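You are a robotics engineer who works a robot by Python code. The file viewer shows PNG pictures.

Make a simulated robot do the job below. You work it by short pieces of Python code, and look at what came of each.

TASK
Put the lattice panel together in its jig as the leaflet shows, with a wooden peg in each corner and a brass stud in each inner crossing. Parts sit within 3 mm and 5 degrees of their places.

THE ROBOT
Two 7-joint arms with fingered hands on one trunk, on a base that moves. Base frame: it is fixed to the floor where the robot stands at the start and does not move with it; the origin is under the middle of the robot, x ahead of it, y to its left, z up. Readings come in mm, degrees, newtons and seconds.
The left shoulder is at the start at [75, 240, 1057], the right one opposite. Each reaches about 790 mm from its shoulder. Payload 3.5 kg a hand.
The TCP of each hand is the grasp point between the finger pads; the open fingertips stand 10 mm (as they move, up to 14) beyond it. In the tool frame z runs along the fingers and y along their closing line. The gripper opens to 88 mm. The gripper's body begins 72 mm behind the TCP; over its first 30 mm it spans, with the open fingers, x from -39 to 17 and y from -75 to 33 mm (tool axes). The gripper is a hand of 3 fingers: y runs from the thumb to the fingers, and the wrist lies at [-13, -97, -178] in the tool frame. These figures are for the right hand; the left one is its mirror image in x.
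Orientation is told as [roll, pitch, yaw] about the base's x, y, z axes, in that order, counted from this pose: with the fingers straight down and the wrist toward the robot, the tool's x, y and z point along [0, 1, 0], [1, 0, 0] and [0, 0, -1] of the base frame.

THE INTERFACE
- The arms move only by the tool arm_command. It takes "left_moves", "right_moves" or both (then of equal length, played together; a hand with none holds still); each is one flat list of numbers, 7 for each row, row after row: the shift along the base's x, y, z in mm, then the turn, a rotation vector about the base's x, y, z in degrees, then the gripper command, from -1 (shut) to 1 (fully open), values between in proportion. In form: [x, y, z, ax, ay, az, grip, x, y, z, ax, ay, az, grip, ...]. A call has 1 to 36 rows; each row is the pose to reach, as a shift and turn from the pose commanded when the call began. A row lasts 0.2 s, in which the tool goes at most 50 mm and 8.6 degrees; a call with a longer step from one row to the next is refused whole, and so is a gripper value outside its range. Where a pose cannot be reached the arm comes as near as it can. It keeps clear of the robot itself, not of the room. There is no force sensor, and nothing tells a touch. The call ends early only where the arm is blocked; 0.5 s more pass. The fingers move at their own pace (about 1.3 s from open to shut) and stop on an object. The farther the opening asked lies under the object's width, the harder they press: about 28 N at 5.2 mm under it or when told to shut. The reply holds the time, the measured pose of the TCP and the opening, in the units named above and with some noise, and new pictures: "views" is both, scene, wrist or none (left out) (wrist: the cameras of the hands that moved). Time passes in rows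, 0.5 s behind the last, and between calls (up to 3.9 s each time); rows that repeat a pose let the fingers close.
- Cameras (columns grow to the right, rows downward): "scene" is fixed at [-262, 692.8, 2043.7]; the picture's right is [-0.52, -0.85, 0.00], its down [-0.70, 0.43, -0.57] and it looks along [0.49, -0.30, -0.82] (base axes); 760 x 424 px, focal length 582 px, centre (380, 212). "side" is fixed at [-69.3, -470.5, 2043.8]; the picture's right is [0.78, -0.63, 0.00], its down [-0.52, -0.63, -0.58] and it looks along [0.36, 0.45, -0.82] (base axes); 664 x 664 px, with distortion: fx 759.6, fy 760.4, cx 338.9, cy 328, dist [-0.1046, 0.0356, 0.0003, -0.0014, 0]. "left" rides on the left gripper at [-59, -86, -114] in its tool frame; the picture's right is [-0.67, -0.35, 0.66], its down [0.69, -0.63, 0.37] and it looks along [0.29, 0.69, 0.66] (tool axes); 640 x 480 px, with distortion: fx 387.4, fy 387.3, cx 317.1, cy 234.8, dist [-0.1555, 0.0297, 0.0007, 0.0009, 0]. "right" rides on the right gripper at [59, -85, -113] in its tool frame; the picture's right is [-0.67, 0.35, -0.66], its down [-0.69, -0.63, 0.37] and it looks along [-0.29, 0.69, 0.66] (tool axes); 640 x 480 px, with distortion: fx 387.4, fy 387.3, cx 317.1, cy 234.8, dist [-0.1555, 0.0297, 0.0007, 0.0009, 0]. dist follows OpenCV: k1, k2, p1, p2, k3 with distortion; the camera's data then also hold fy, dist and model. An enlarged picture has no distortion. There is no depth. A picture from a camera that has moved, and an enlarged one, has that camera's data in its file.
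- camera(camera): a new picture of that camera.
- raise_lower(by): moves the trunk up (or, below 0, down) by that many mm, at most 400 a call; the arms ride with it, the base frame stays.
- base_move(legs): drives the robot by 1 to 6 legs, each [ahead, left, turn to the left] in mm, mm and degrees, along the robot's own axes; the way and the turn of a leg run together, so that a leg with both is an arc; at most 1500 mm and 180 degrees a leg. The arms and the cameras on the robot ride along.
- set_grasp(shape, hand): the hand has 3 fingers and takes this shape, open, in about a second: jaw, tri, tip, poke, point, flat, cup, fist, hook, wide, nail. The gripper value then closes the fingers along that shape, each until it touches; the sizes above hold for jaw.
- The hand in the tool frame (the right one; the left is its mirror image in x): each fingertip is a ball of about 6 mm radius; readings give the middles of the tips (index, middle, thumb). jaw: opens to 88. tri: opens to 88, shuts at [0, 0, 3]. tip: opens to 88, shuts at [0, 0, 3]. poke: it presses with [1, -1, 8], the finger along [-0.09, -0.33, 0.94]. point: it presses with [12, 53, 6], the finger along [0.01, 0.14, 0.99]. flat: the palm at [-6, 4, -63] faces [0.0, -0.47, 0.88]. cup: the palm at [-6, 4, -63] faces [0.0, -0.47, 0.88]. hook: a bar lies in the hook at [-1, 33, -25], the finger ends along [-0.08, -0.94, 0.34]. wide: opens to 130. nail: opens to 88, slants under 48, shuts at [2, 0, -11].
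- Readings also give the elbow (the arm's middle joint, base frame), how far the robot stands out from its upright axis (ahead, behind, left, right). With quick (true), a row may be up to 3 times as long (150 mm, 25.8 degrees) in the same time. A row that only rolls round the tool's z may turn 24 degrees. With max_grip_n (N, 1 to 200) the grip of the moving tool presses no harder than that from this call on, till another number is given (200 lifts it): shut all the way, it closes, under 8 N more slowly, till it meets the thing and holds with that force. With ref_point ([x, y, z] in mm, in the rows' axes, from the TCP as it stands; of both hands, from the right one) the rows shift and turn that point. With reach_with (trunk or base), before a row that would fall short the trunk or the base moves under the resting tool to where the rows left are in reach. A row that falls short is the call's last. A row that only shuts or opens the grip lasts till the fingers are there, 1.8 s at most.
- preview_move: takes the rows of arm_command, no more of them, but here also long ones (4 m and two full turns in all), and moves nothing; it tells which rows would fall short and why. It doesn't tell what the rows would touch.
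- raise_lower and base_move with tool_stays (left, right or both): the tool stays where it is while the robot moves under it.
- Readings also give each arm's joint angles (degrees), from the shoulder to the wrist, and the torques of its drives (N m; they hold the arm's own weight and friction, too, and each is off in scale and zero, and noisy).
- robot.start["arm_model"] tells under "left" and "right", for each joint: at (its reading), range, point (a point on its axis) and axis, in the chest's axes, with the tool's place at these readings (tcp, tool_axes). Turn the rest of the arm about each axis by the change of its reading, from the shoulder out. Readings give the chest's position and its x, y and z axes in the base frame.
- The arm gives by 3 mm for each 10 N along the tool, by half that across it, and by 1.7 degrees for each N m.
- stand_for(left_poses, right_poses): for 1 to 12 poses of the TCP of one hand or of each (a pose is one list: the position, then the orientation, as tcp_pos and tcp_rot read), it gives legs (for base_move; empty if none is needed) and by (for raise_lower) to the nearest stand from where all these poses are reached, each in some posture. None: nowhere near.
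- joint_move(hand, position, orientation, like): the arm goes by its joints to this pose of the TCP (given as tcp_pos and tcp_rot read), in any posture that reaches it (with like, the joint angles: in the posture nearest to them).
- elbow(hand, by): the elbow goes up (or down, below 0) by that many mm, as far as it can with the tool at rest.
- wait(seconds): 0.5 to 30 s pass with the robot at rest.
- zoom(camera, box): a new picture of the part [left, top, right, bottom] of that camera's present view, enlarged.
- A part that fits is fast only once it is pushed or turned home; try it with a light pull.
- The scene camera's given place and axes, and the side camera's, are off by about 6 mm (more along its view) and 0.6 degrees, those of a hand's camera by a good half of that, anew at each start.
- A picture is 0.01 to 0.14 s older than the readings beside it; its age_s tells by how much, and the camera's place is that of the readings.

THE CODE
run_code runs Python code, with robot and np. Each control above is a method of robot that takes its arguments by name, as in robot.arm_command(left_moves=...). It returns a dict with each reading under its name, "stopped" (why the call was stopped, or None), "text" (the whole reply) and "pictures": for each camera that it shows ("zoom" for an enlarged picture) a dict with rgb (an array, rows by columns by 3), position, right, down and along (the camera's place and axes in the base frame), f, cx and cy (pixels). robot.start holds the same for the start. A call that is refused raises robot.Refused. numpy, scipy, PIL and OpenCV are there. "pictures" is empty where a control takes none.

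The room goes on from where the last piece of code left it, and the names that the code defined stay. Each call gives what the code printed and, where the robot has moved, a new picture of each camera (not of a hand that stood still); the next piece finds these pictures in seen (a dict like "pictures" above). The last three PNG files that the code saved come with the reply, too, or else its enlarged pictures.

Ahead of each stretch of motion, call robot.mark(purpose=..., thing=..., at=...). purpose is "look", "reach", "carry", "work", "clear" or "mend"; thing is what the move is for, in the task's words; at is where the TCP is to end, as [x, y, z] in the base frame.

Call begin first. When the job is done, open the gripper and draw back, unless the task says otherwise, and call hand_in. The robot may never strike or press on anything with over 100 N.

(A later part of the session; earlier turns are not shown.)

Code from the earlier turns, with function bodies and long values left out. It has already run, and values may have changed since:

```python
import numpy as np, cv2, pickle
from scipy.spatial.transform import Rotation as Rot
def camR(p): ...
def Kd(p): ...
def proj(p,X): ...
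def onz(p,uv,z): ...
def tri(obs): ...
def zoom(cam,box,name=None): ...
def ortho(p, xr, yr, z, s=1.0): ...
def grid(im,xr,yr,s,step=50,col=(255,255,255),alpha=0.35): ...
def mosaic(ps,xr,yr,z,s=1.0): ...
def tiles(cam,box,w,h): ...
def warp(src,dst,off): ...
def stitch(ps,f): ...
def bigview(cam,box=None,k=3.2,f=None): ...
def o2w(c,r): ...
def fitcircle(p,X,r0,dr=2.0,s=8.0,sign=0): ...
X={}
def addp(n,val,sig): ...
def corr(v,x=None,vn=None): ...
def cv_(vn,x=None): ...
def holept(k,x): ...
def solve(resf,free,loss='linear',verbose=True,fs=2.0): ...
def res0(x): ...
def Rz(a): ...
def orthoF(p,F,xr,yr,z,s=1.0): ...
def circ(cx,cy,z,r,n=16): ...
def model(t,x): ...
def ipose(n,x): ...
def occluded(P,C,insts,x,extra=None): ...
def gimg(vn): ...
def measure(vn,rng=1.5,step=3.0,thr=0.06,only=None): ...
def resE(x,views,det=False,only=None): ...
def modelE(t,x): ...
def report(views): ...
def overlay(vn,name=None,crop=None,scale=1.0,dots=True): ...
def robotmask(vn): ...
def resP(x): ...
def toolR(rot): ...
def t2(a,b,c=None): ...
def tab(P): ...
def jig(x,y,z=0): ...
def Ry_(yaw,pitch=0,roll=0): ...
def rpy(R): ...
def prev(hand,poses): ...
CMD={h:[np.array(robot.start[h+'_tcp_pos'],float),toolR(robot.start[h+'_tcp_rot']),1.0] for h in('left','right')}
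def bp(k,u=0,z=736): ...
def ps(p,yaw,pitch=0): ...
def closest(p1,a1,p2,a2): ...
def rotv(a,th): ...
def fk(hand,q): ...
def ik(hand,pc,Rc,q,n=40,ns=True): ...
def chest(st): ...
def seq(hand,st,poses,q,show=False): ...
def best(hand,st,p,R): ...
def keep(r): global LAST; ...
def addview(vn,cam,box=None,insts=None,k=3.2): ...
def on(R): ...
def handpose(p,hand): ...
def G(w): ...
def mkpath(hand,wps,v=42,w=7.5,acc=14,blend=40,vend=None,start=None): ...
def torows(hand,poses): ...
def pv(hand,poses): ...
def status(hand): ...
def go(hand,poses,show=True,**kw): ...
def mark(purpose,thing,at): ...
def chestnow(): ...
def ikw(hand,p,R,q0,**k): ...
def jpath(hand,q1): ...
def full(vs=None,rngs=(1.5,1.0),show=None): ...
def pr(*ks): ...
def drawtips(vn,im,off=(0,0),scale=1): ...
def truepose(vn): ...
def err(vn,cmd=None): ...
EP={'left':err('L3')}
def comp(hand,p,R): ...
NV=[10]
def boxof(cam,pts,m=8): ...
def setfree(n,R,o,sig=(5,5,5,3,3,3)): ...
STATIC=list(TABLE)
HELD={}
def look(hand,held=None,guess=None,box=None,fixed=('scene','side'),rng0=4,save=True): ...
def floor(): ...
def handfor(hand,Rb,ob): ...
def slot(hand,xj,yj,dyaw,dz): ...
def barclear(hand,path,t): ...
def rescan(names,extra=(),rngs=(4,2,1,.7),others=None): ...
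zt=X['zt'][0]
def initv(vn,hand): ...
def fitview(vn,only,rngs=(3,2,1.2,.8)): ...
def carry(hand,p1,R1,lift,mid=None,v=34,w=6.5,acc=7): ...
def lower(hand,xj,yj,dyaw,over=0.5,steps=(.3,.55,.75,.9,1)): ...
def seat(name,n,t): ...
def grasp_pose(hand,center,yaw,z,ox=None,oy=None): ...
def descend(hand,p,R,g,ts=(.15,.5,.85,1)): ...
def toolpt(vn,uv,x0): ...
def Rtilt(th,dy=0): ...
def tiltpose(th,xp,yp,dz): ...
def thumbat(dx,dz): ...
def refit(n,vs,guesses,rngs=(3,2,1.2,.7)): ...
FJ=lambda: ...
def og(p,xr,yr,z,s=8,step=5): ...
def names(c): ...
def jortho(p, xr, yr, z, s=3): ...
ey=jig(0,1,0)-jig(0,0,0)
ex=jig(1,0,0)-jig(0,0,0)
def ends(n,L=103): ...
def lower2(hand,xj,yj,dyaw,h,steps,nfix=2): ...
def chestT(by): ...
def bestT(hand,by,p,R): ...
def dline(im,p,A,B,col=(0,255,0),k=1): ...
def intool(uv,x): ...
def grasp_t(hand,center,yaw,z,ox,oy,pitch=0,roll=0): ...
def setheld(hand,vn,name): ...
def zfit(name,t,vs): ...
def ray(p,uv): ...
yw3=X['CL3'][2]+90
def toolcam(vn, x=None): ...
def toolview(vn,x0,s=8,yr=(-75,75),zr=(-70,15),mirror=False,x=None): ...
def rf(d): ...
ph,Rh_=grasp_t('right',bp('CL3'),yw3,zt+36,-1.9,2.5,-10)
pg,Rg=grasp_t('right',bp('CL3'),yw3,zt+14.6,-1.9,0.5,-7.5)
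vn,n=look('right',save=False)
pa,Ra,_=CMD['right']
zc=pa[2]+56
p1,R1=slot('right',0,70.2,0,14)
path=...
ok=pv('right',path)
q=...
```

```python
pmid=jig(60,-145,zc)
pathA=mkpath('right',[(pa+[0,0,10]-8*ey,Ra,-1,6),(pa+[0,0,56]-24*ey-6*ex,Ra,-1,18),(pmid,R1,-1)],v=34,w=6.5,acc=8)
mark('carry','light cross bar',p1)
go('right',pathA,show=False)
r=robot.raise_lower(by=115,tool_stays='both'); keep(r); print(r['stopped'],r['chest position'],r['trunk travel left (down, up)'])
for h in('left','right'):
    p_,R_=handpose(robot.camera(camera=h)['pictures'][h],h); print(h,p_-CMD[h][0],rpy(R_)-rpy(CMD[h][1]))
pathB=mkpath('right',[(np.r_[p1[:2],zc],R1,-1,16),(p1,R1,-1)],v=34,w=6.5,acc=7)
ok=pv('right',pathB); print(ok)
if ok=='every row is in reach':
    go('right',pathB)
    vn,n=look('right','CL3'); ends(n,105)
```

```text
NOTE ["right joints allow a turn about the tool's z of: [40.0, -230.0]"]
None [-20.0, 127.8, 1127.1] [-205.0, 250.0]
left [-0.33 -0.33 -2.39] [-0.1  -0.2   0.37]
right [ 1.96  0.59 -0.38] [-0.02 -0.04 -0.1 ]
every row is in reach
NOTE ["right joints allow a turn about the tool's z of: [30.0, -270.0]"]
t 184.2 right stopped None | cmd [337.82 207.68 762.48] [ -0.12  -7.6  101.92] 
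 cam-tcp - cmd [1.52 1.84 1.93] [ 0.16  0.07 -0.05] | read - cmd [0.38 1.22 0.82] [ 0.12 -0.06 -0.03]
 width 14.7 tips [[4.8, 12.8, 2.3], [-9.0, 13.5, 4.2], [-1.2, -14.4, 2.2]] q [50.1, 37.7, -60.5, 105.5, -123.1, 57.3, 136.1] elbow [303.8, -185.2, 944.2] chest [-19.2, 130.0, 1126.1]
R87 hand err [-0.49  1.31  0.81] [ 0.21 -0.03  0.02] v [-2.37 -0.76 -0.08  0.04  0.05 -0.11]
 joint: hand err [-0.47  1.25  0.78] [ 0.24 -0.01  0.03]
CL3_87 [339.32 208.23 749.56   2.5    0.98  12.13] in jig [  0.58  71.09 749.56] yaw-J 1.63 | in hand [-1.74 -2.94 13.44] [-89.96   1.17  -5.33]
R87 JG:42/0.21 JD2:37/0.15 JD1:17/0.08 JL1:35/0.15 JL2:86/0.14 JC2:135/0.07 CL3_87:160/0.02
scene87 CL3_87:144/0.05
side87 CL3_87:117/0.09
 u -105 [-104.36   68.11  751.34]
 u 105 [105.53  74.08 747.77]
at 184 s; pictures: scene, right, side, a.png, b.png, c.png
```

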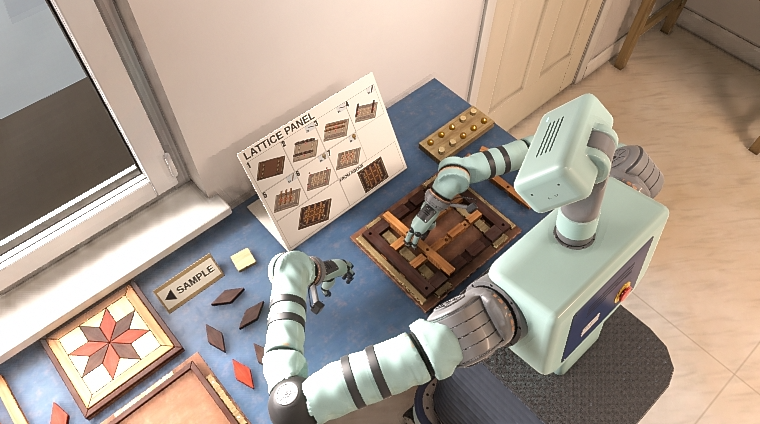

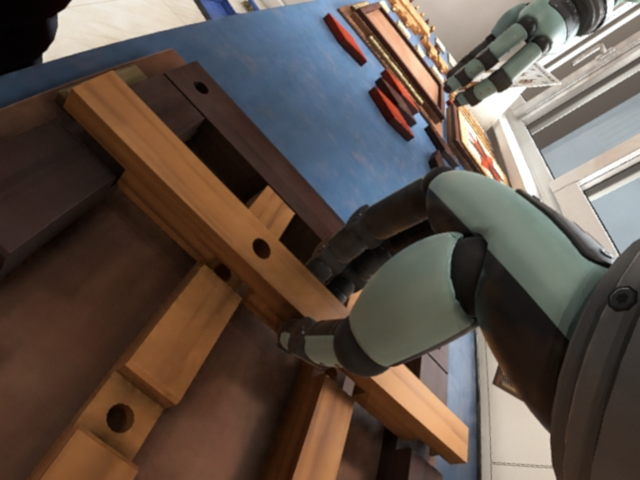

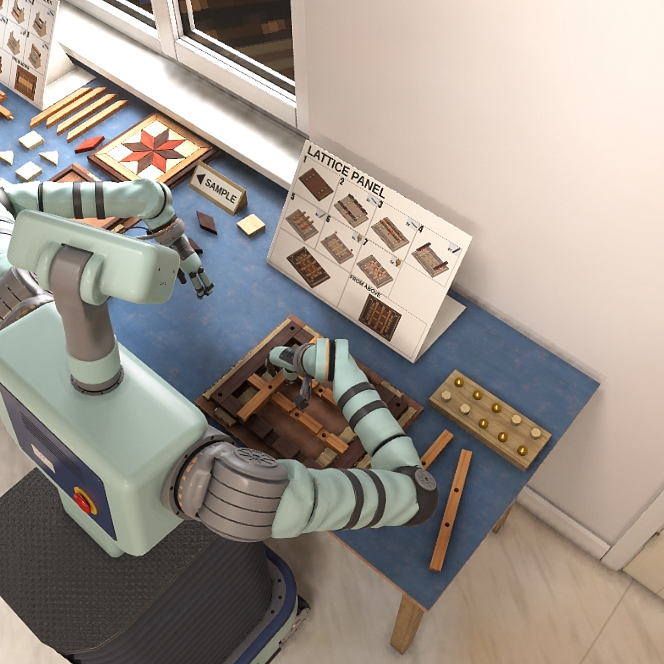

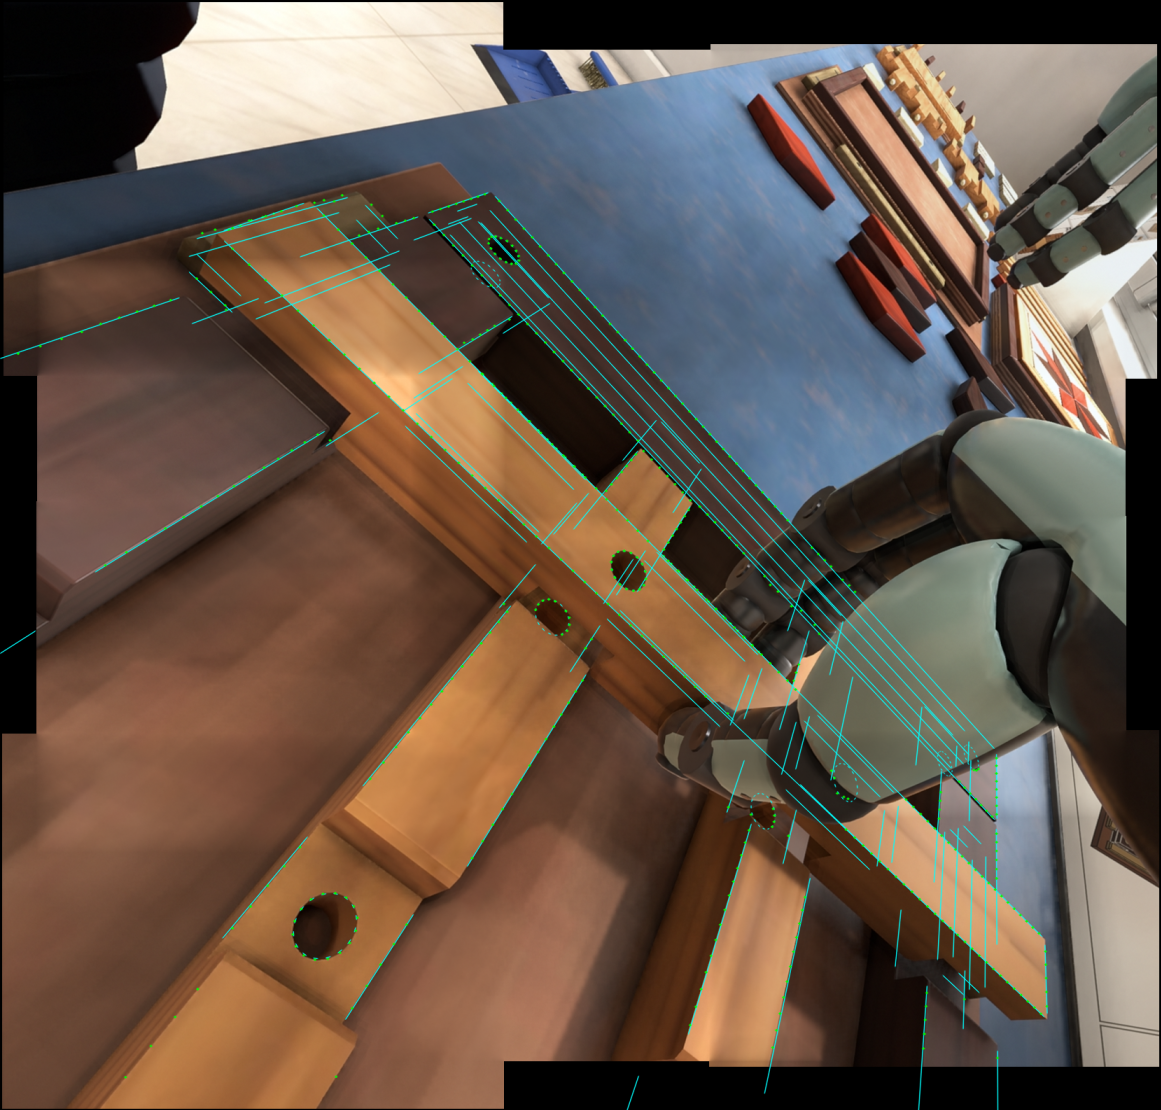

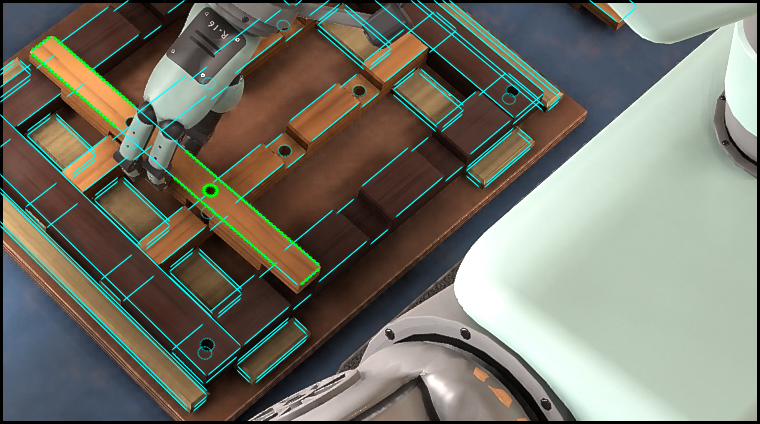

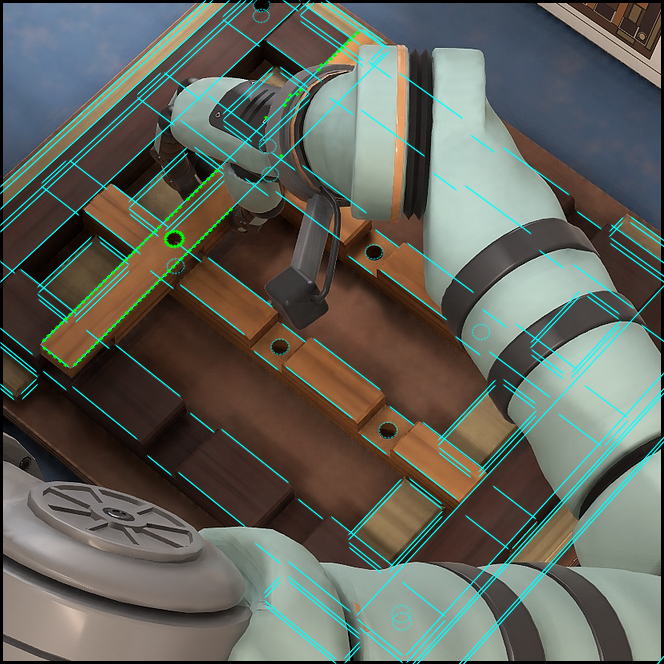

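```python
path=lower2('right',0.1,70.3,0.15,8.3,(.05,.15,.3,.5,.75,1),4)
mark('carry','light cross bar',path[-1][0])
go('right',path)
vn,n=look('right','CL3',save=False); ends(n,105)
overlay('scene%d'%NV[0],'c.png')
```

```text
NOTE ["right joints allow a turn about the tool's z of: [30.0, -270.0]"]
t 185.7 right stopped None | cmd [337.17 207.4  755.23] [ -1.11  -5.1  100.58] 
 cam-tcp - cmd [ 2.86  1.1  -0.27] [ 0.18  0.29 -0.05] | read - cmd [ 1.73  0.4  -0.03] [ 0.18  0.15 -0.07]
 width 14.0 tips [[4.8, 12.8, 2.3], [-10.2, 13.1, 4.2], [0.5, -14.9, 1.9]] q [50.4, 37.1, -61.7, 105.7, -127.9, 58.2, 139.8] elbow [300.1, -182.2, 943.4] chest [-19.3, 130.0, 1126.1]
R88 hand err [0.41 0.98 0.39] [0.29 0.14 0.17] v [-1.36 -1.75 -0.95  0.16  0.07 -0.23]
 joint: hand err [0.47 0.77 0.38] [0.36 0.17 0.17]
CL3_88 [339.6  206.76 741.94  -0.31   0.77  10.81] in jig [  0.59  69.6  741.94] yaw-J 0.31 | in hand [-1.43 -3.05 13.46] [-90.     1.78  -5.8 ]
R88 JG:44/0.16 JD2:44/0.19 JD1:26/0.11 JL1:29/0.15 JL2:79/0.15 JC2:115/0.08 CL3_88:157/0.03
scene88 CL3_88:149/0.04
side88 CL3_88:110/0.15
 u -105 [-104.4    69.03  743.35]
 u 105 [105.58  70.16 740.53]
at 186 s; pictures: scene, right, side, c.png
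```

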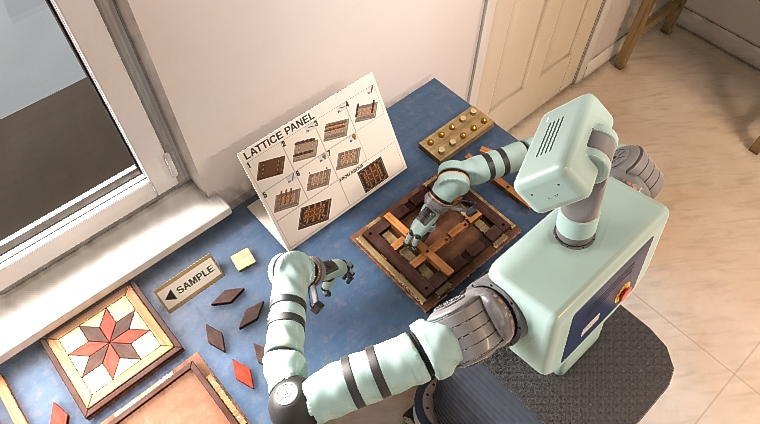

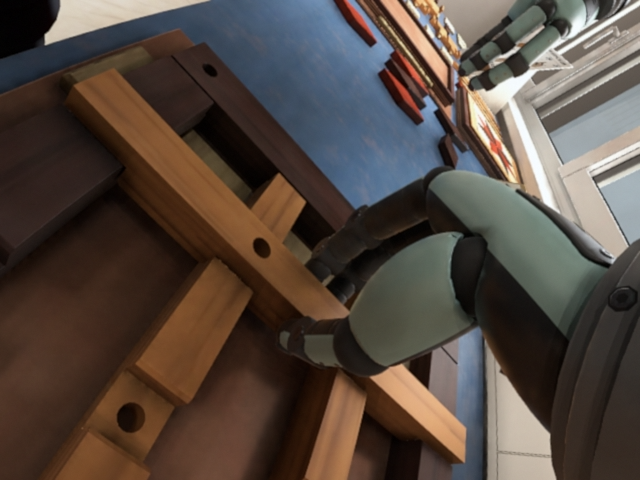

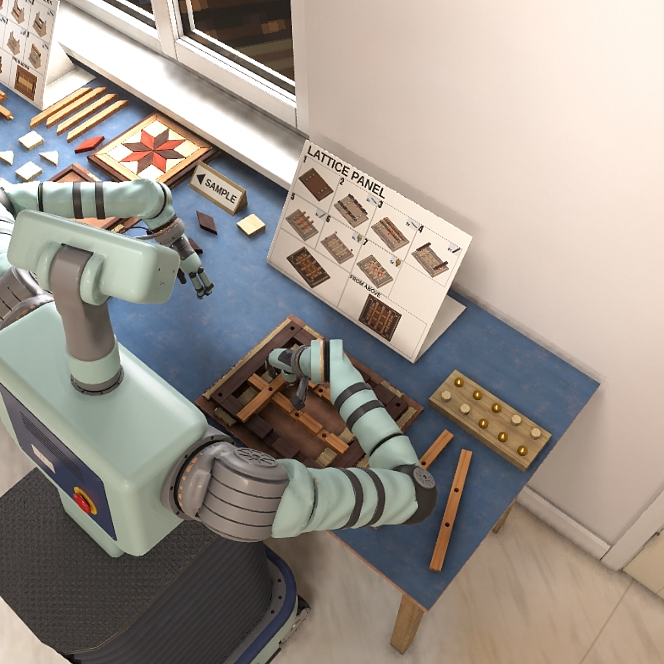

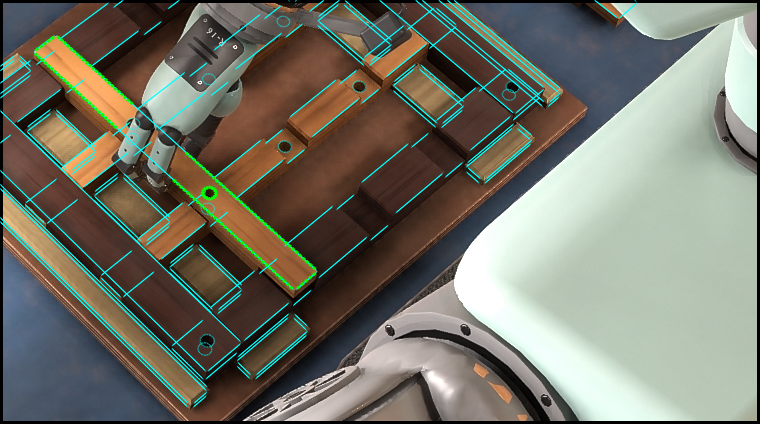

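```python
path=lower2('right',0.1,70.3,0,-1.0,(.15,.4,.7,.9,1),2)
mark('carry','light cross bar',path[-1][0])
go('right',path)
vn,n=look('right','CL3',save=False); ends(n,105)
overlay('scene%d'%NV[0],'c.png')
```

```text
NOTE ["right joints allow a turn about the tool's z of: [20.0, -270.0]"]
t 186.9 right stopped None | cmd [336.4  207.91 746.37] [ -1.88  -5.41 100.35] 
 cam-tcp - cmd [2.75 1.72 1.2 ] [-0.15 -0.05  0.12] | read - cmd [ 1.4  -1.31  0.83] [-0.22  0.05  0.06]
 width 13.7 tips [[4.8, 13.2, 4.1], [-10.2, 13.1, 4.2], [0.5, -14.9, 1.9]] q [49.5, 36.8, -62.1, 105.4, -129.5, 57.2, 140.2] elbow [298.2, -181.7, 942.2] chest [-19.4, 130.0, 1126.1]
R89 hand err [1.07 0.6  1.29] [-0.03 -0.16  0.18] v [-1.74 -0.69 -1.26  0.07  0.12 -0.11]
 joint: hand err [1.15 0.31 1.29] [ 0.05 -0.13  0.17]
CL3_89 [339.54 206.83 734.05  -0.04  -0.07  10.42] in jig [  0.54  69.68 734.05] yaw-J -0.09 | in hand [-1.23 -3.01 13.43] [-90.1    1.94  -5.48]
R89 JG:54/0.24 JD2:46/0.20 JD1:30/0.10 JL1:26/0.24 JL2:83/0.19 JC2:121/0.09 CL3_89:154/0.04
scene89 CL3_89:149/0.04
side89 CL3_89:113/0.17
 u -105 [-104.46   69.84  733.92]
 u 105 [105.54  69.52 734.18]
at 187 s; pictures: scene, right, side, c.png
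```

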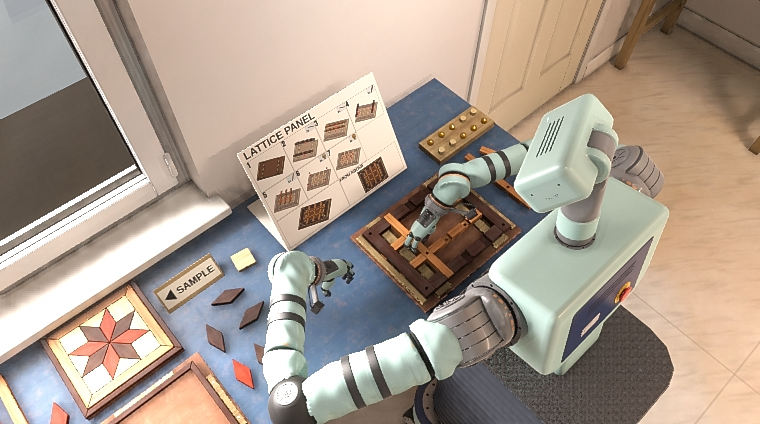

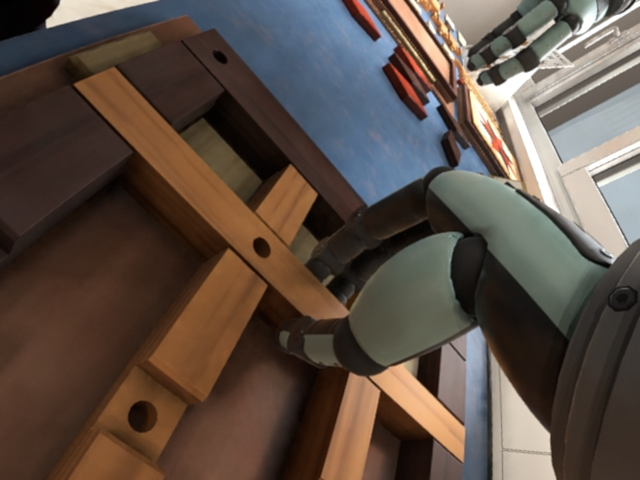

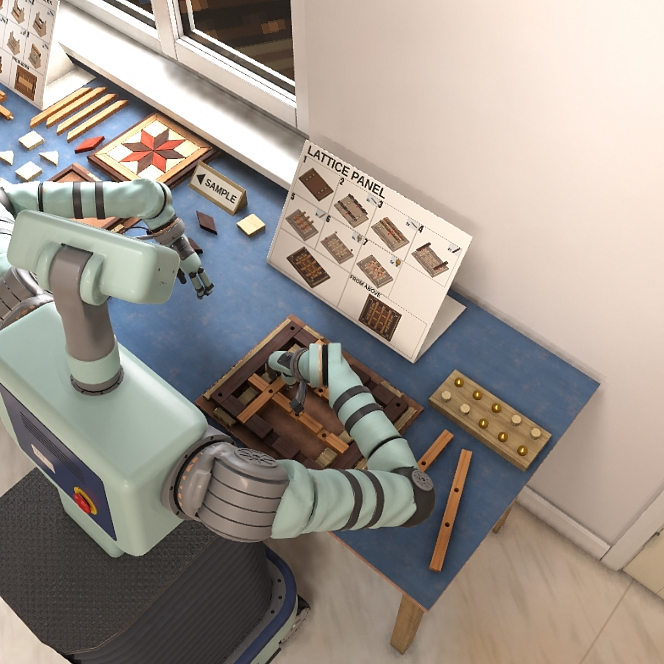

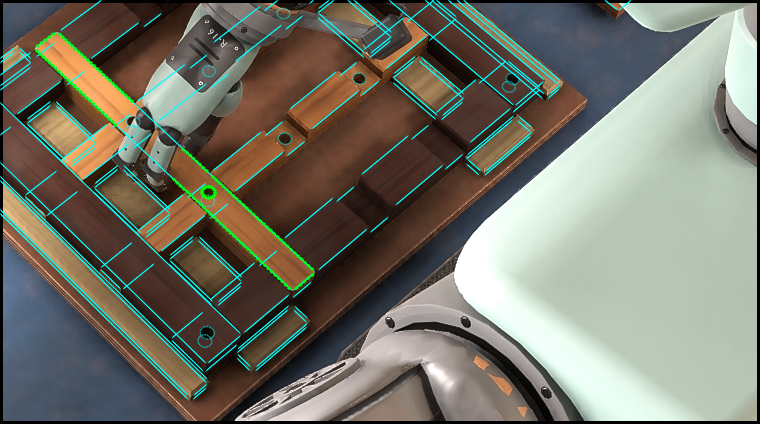

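```python
def release_to(hand,thing,nxt,ph,Rh_,gopen,gnext,nudge=(0,0,0),up=48,v=42):
    pa,Ra,_=CMD[hand]; pa=pa+nudge
    mark('clear',thing,pa+[0,0,up])
    go(hand,([(pa,Ra,-1)] if np.any(nudge) else [])+[(pa,Ra,gopen)],show=False)
    HELD.pop(hand,None)
    pathA=[(pa+[0,0,7],Ra,gopen)]
    pathB=mkpath(hand,[(pa+[0,0,up],Ra,gopen,20),(np.r_[ph[:2],max(pa[2]+up,ph[2]+12)],Rh_,gnext,22),(ph,Rh_,gnext)],start=(pa+[0,0,7],Ra,gopen),v=v)
    ok=pv(hand,pathA+pathB); print(ok,len(pathB))
    assert ok=='every row is in reach'
    mark('reach',nxt,ph)
    go(hand,pathA+pathB)
EP['right']=(np.array([0.,0.5,0.]),np.zeros(3))
ph,Rh_=grasp_t('right',bp('CL1'),X['CL1'][2]+90,zt+36,-1.7,-1.2)
release_to('right','light cross bar','light cross bar',ph,Rh_,G(30),G(32),nudge=-0.4*ex+0.5*ey+[0,0,.7])
seat('JX3','CL3_89','CL')
vs=rescan(['JX3','JL1','JL2'])
vn,n=look('right')
```

```text
NOTE ["right joints allow a turn about the tool's z of: [20.0, -270.0]"]
every row is in reach 12
NOTE ["right joints allow a turn about the tool's z of: [50.0, -220.0]"]
t 192.0 right stopped None | cmd [ 402.89 -106.61  757.54] [  0.    0.  101.3] 
 cam-tcp - cmd [ 1.51  1.03 -0.35] [-0.06 -0.12  0.02] | read - cmd [ 0.91 -0.69  1.36] [-0.08 -0.12  0.1 ]
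 width 30.8 tips [[4.6, 22.1, 2.6], [-10.6, 21.1, 2.8], [-0.6, -22.1, 2.6]] q [31.8, 76.8, -46.2, 101.0, -85.1, 64.1, 83.2] elbow [217.9, -352.1, 1051.8] chest [-19.4, 128.5, 1126.4]
JX3 [339.53 206.66  10.34] moved [-0.01 -0.17 -0.07] jig [  0.5   69.51 734.1 ]
JL1 [386.22 144.3  100.41] moved [-0.02 -0.8  -0.07] jig [ 35.05  -0.32 734.1 ]
JL2 [317.47 131.47 100.41] moved [ 0.08 -0.37 -0.16] jig [-34.89  -0.4  734.1 ]
scene90 JL1:159/0.04 JL2:159/0.05 JX3:197/0.20
side90 JL1:157/0.08 JL2:161/0.07 JX3:198/0.11
R91 hand err [ 1.15 -0.48  0.04] [ 0.07 -0.11  0.1 ] v [-0.87  0.65 -1.49  0.13  0.07 -0.03]
R91 CL1:160/0.06 CL2:20/0.05 JG:188/0.35 JD2:62/0.36 JD1:43/0.20 JL1:107/0.03 JL2:118/0.10 JC1:125/0.72 JC2:157/0.05 JX3:178/0.12
at 192 s; pictures: scene, right, side, a.png
```

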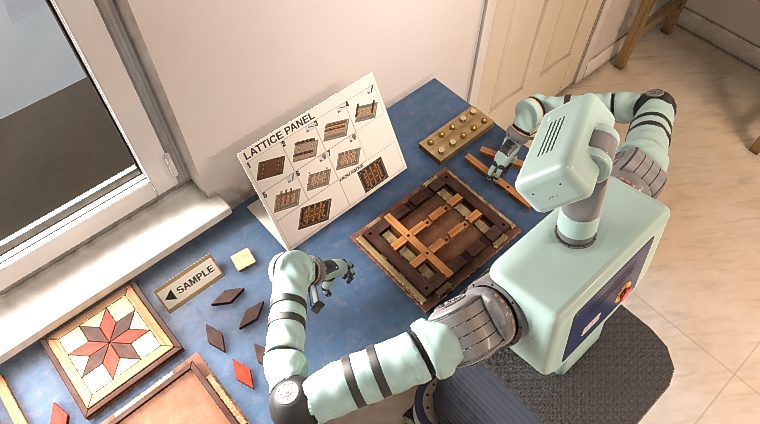

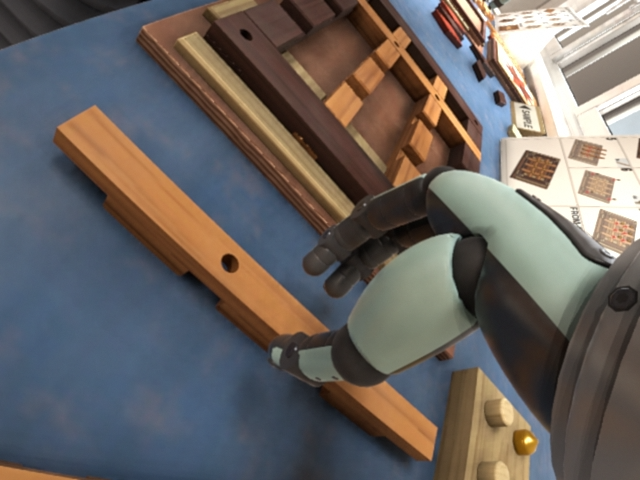

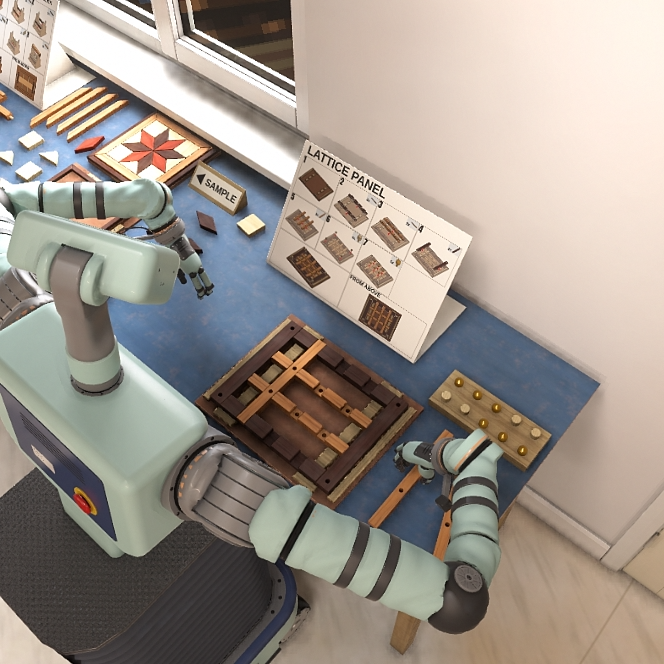

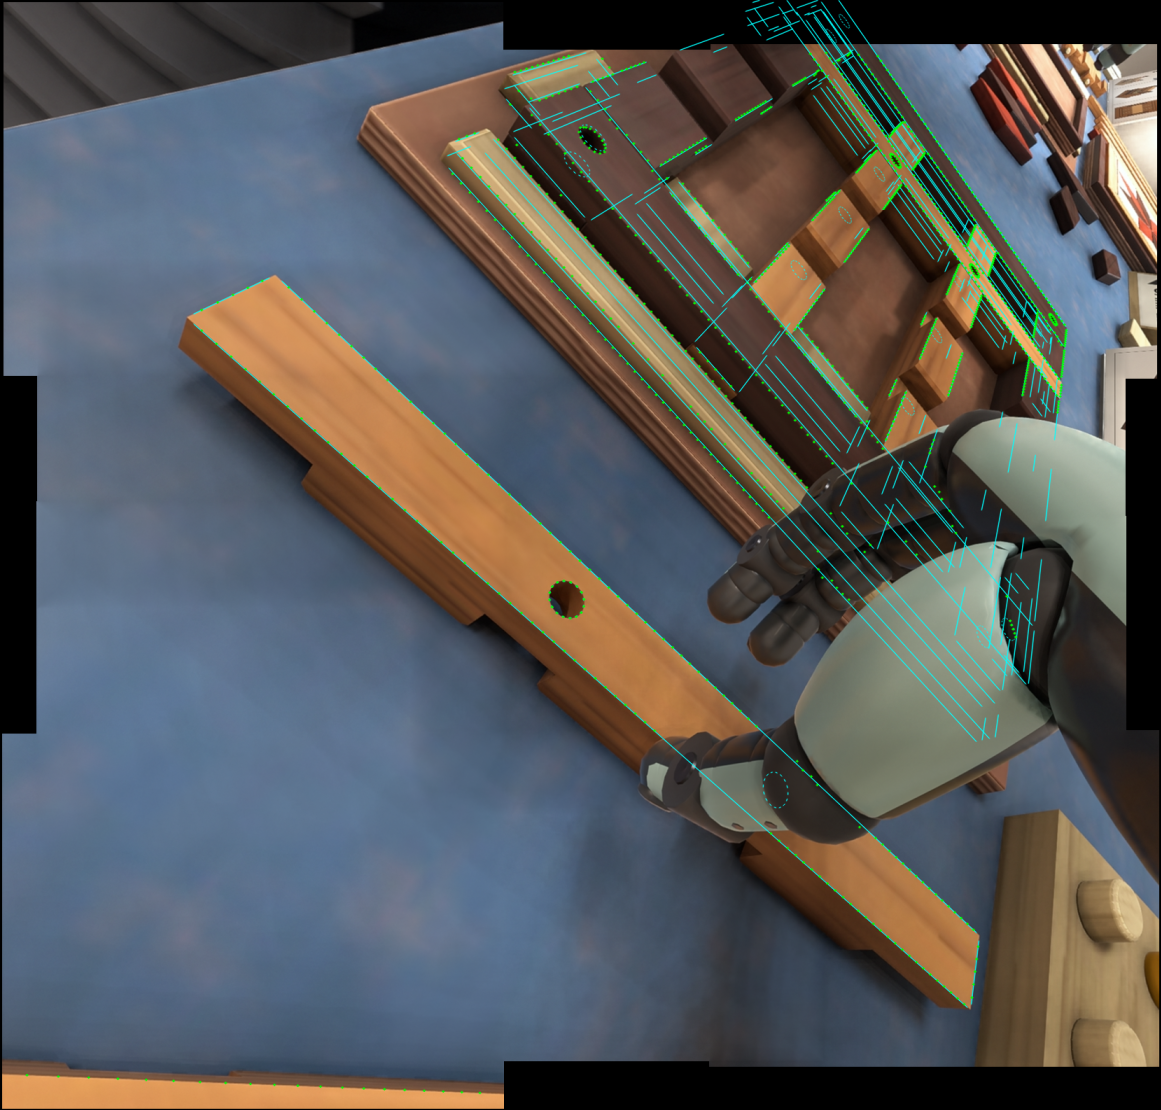

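```python
vs=rescan(['JD1','JD2','JC1','JC2'])
def pick_carry_CL(name,ys):
    global vn,n
    pg,Rg=grasp_t('right',bp(name),X[name][2]+90,zt+16.0,-1.7,-1.4)
    mark('reach','light cross bar',pg)
    go('right',descend('right',pg,Rg,G(32),ts=(.25,.7,1))+[(pg,Rg,-1)],max_grip_n=10)
    STATIC.remove(name)
    vn,n=look('right',name,ipose(name,X),save=False)
    oh=HELD['right'][1]
    assert abs(oh[0]+1.7)<3 and 13<oh[2]<18.5
    # neutral in-hand yaw
    Rh=HELD['right'][0]; a=np.degrees(np.arctan2(Rh[1,0],-Rh[0,0])); print('in-hand yaw',a)
    HELD['right']=(Rot.from_euler('z',a*.7,degrees=True).as_matrix()@Rh,oh); print(HELD['right'][0].round(3))
    p1,R1=slot('right',0.2,ys,0,14)
    path=carry('right',p1,R1,54,v=34,acc=7)
    ok=pv('right',path); print(ok,len(path)); assert ok=='every row is in reach'
    mark('carry','light cross bar',p1)
    go('right',path)
    vn,n=look('right',name,save=False); ends(n,105)
    overlay('scene%d'%NV[0],'c.png')
pick_carry_CL('CL1',-0.2)
```

```text
JD1 [455.23 155.48 100.42] moved [ 0.88 -2.09  0.02] jig [104.93  -1.91 734.1 ]
JD2 [248.98 115.84 100.44] moved [ 0.34 -3.88 -0.05] jig [-105.09   -3.28  734.1 ]
JC1 [376.84   0.43  10.54] moved [ 0.11 -0.43  0.02] jig [  -0.41 -140.06  734.1 ]
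JC2 [326.42 275.44  10.48] moved [-0.01  0.    0.01] jig [  0.16 139.53 734.1 ]
scene92 JD2:134/0.15 JD1:119/0.05 JC1:204/0.35 JC2:197/0.31
side92 JD2:147/0.12 JD1:130/0.05 JC1:197/0.15 JC2:204/0.17
NOTE ["right joints allow a turn about the tool's z of: [40.0, -210.0]"]
t 194.2 right stopped None | cmd [ 401.69 -105.43  737.5 ] [  0.13   0.05 101.2 ] 
 cam-tcp - cmd [ 2.43 -0.63 -1.79] [-0.   -0.16  0.2 ] | read - cmd [ 1.11 -0.57 -0.8 ] [-0.   -0.23  0.2 ]
 width 16.0 tips [[4.4, 13.3, 4.2], [-8.8, 13.5, 3.1], [-0.3, -15.2, 2.4]] q [31.2, 74.4, -47.4, 98.6, -85.9, 62.9, 82.0] elbow [216.2, -348.1, 1037.0] chest [-19.4, 128.5, 1126.4]
R93 hand err [ 0.81 -0.93  0.09] [ 0.05 -0.3   0.17] v [-0.21 -2.   -1.68 -0.06  0.12 -0.08]
 joint: hand err [ 0.87 -1.08  0.09] [ 0.05 -0.27  0.18]
CL1_93 [ 405.03 -107.69  722.25   -1.73    0.02   11.63] in jig [   7.59 -251.51  722.25] yaw-J 1.12 | in hand [-2.15 -1.62 15.34] [-89.75   0.17  -1.67]
R93 JG:162/0.14 JD2:32/0.14 JD1:58/0.06 JL1:101/0.06 JL2:117/0.06 JC1:120/0.16 JC2:144/0.08 JX3:166/0.10 CL1_93:157/0.02
scene93 CL1_93:113/0.19
side93 CL1_93:139/0.15
in-hand yaw 0.24804394218885933
[[-1.    0.   -0.  ]
 [ 0.    1.    0.03]
 [ 0.    0.03 -1.  ]]
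every row is in reach 14
NOTE ["right joints allow a turn about the tool's z of: [30.0, -260.0]"]
t 198.0 right stopped None | cmd [348.71 139.9  763.39] [  0.11  -1.67 100.25] 
 cam-tcp - cmd [ 2.08  1.57 -0.35] [-0.03  0.04  0.17] | read - cmd [ 1.69 -0.9   0.91] [-0.07 -0.03  0.15]
 width 15.4 tips [[6.1, 13.0, 3.7], [-8.8, 13.5, 3.1], [-0.3, -15.2, 2.4]] q [49.2, 47.9, -60.2, 111.2, -122.0, 60.6, 135.5] elbow [298.4, -234.3, 973.7] chest [-18.5, 129.3, 1127.5]
R94 hand err [0.6  0.28 0.57] [-0.04  0.    0.2 ] v [-0.87 -0.88 -1.78  0.01 -0.01 -0.05]
 joint: hand err [0.59 0.34 0.54] [-0.04  0.    0.21]
CL1_94 [351.56 139.35 748.29  -0.62  -0.42  11.91] in jig [  0.06   1.14 748.29] yaw-J 1.41 | in hand [-2.09 -1.73 15.58] [-88.53  -0.5   -2.26]
R94 JG:46/0.10 JD2:63/0.08 JD1:23/0.06 JL1:45/0.05 JL2:114/0.05 JC2:129/0.06 JX3:120/0.05 CL1_94:153/0.02
scene94 CL1_94:150/0.04
side94 CL1_94:105/0.06
 u -105 [-104.91   -1.44  747.53]
 u 105 [105.02   3.71 749.06]
at 198 s; pictures: scene, right, side, c.png
```

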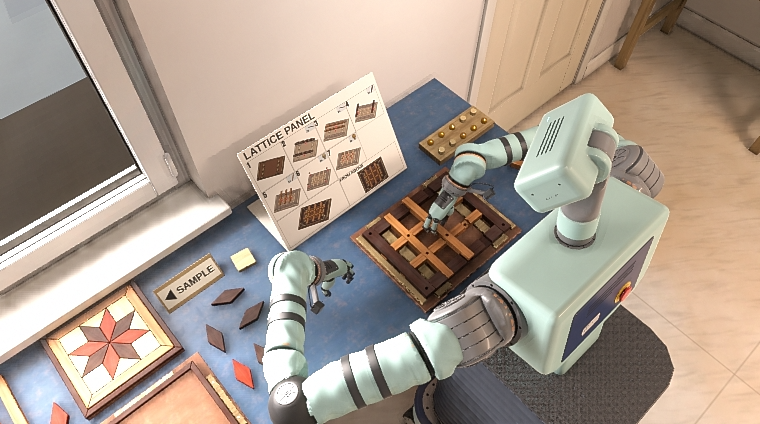

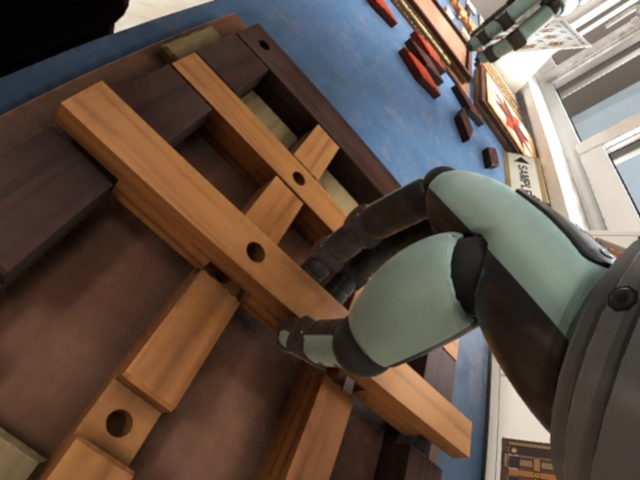

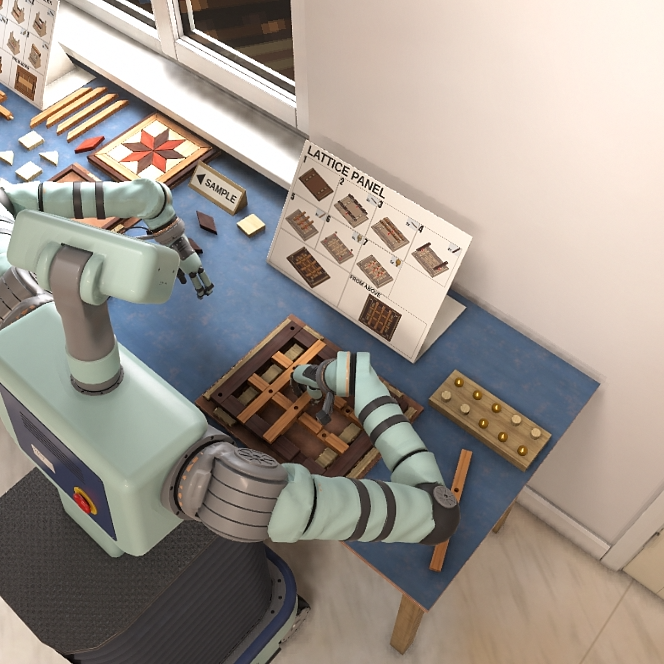

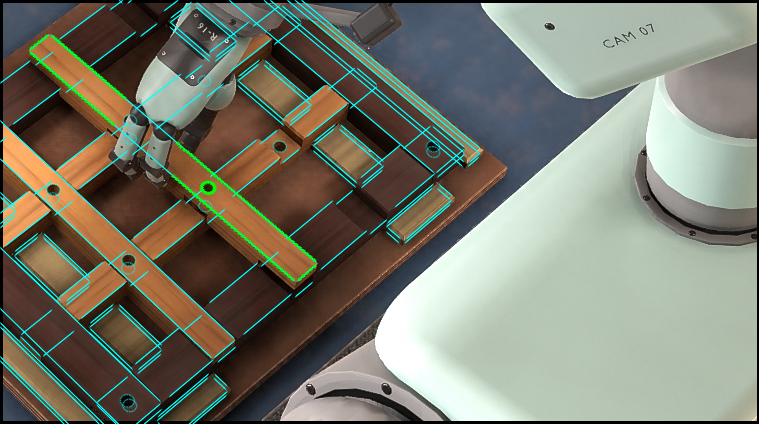

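```python
for k,xj in(('JD1',104.7),('JD2',-104.8)): X[k][:2]=jig(xj,-0.2,0)[:2]
path=lower2('right',0.1,-0.2,0.4,8.3,(.05,.15,.3,.5,.75,1),4)
mark('carry','light cross bar',path[-1][0])
go('right',path)
vn,n=look('right','CL1',save=False); ends(n,105)
overlay('scene%d'%NV[0],'c.png')
```

```text
NOTE ["right joints allow a turn about the tool's z of: [30.0, -260.0]"]
t 199.5 right stopped None | cmd [349.15 138.49 757.52] [ 0.55 -2.29 99.23] 
 cam-tcp - cmd [3.65 1.87 1.67] [ 0.01 -0.07  0.2 ] | read - cmd [ 1.45 -1.09  0.08] [-0.16 -0.18  0.17]
 width 15.4 tips [[6.1, 13.0, 3.7], [-8.8, 13.5, 3.1], [0.4, -14.6, 1.4]] q [48.0, 47.8, -59.8, 110.5, -121.8, 59.4, 135.4] elbow [293.1, -235.0, 966.7] chest [-18.6, 129.2, 1127.5]
R95 hand err [1.21 0.14 0.67] [ 0.03 -0.16  0.23] v [-3.08 -0.66 -1.06 -0.01  0.06 -0.08]
 joint: hand err [1.21 0.16 0.66] [ 0.03 -0.16  0.23]
CL1_95 [352.23 137.61 742.68  -0.02  -0.21  10.19] in jig [  0.4   -0.7  742.68] yaw-J -0.32 | in hand [-1.77 -1.95 15.42] [-89.27  -0.57  -2.31]
R95 JG:55/0.14 JD2:68/0.13 JD1:31/0.05 JL1:34/0.18 JL2:107/0.07 JC2:133/0.05 JX3:116/0.03 CL1_95:156/0.02
scene95 CL1_95:149/0.02
side95 CL1_95:108/0.07
 u -105 [-104.6    -0.12  742.28]
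 u 105 [105.4   -1.28 743.07]
at 200 s; pictures: scene, right, side, c.png
```

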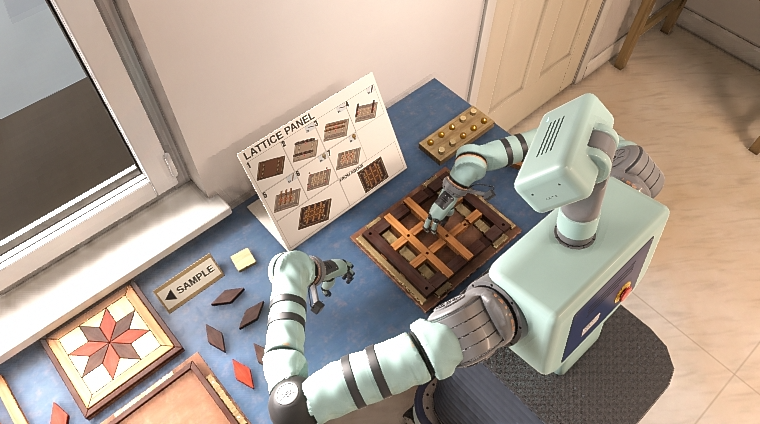

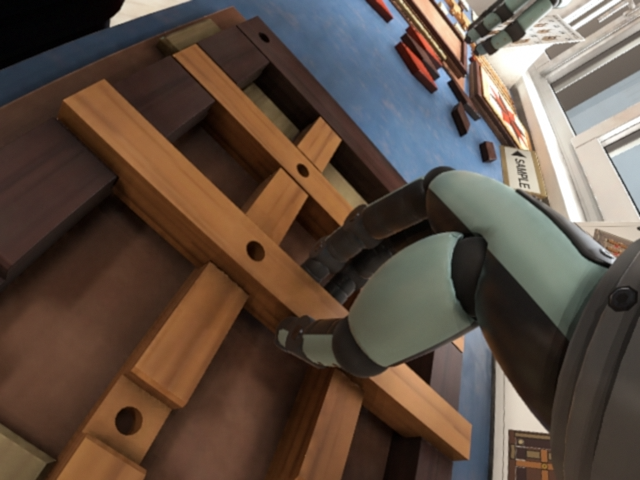

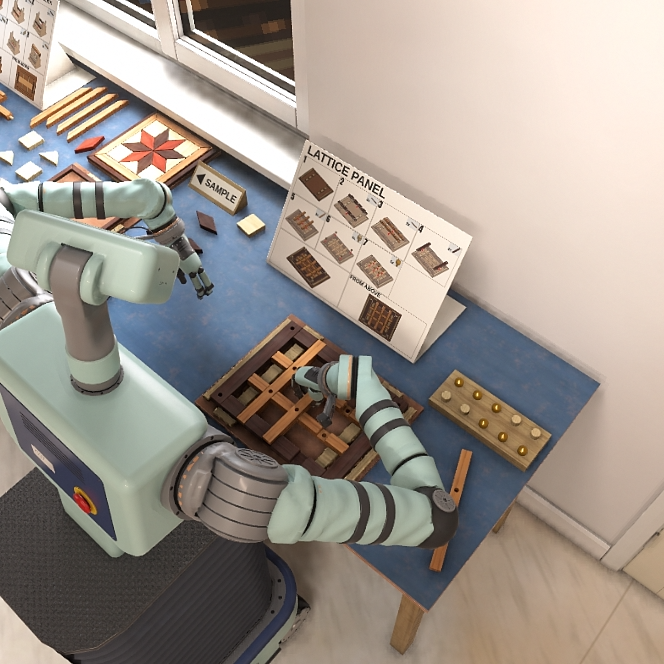

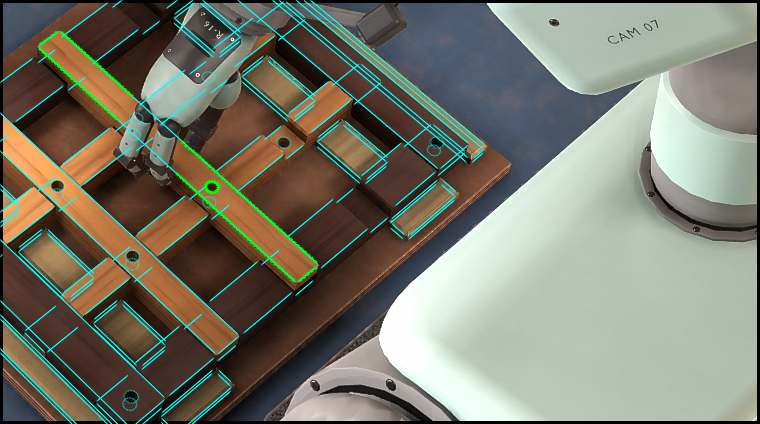

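```python
path=lower2('right',-0.1,-0.2,0,-1.0,(.15,.4,.7,.9,1),2)
mark('carry','light cross bar',path[-1][0])
go('right',path)
vn,n=look('right','CL1',save=False); ends(n,105)
overlay('scene%d'%NV[0],'c.png')
if X[n][2]<734.8:
    nX1=n
    ph,Rh_=grasp_t('right',bp('CL2'),X['CL2'][2]+90,zt+36,-1.7,-1.2)
    release_to('right','light cross bar','light cross bar',ph,Rh_,G(30),G(32))
    seat('JX1',nX1,'CL')
    vn,n=look('right')
```

```text
NOTE ["right joints allow a turn about the tool's z of: [30.0, -260.0]"]
t 200.8 right stopped None | cmd [348.62 138.89 747.95] [ 0.76 -2.3  99.54] 
 cam-tcp - cmd [2.42 0.15 1.41] [ 0.12  0.11 -0.11] | read - cmd [1.18 0.51 1.25] [ 0.11 -0.05 -0.04]
 width 15.5 tips [[6.1, 13.0, 3.7], [-8.8, 13.5, 3.1], [0.4, -14.6, 1.4]] q [47.2, 47.1, -60.1, 109.1, -121.3, 58.6, 134.2] elbow [291.9, -234.3, 964.6] chest [-18.8, 129.1, 1127.6]
R96 hand err [1.23 0.14 1.15] [ 0.26  0.05 -0.05] v [-1.24 -0.54 -0.09  0.1   0.11 -0.06]
 joint: hand err [1.23 0.15 1.12] [ 0.28  0.05 -0.04]
CL1_96 [351.77 138.07 733.85   0.03  -0.03  10.36] in jig [  0.04  -0.16 733.85] yaw-J -0.15 | in hand [-1.94 -1.96 15.12] [-89.14  -0.76  -2.56]
R96 JG:49/0.07 JD2:71/0.11 JD1:44/0.08 JL1:30/0.12 JL2:110/0.08 JC2:131/0.04 JX3:112/0.03 CL1_96:155/0.02
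scene96 CL1_96:149/0.06
side96 CL1_96:105/0.07
 u -105 [-104.96    0.11  733.8 ]
 u 105 [105.04  -0.44 733.9 ]
NOTE ["right joints allow a turn about the tool's z of: [30.0, -260.0]"]
every row is in reach 13
NOTE ["right joints allow a turn about the tool's z of: [70.0, -180.0]"]
t 205.9 right stopped None | cmd [ 417.1  -197.15  756.42] [  0.1    0.26 122.37] 
 cam-tcp - cmd [ 4.18 -1.21  0.93] [-0.14  0.07 -0.1 ] | read - cmd [ 3.   -1.65  0.88] [-0.08  0.06 -0.07]
 width 31.2 tips [[5.4, 20.9, 4.3], [-10.8, 21.6, 3.2], [-1.0, -22.1, 2.4]] q [39.6, 78.3, -54.3, 82.5, -83.8, 88.3, 41.1] elbow [235.5, -347.5, 1068.7] chest [-18.6, 127.1, 1126.1]
R97 hand err [ 2.07 -2.22  0.36] [-0.08  0.08 -0.05] v [-1.94 -1.39 -0.13  0.06  0.03 -0.04]
R97 CL2:155/0.02 JG:141/0.43 JD2:108/0.10 JL1:14/0.07 JL2:114/0.14 JC1:96/0.24 JC2:109/0.14 JX3:110/0.16 JX1:112/0.13
at 206 s; pictures: scene, right, side, c.png, a.png
```

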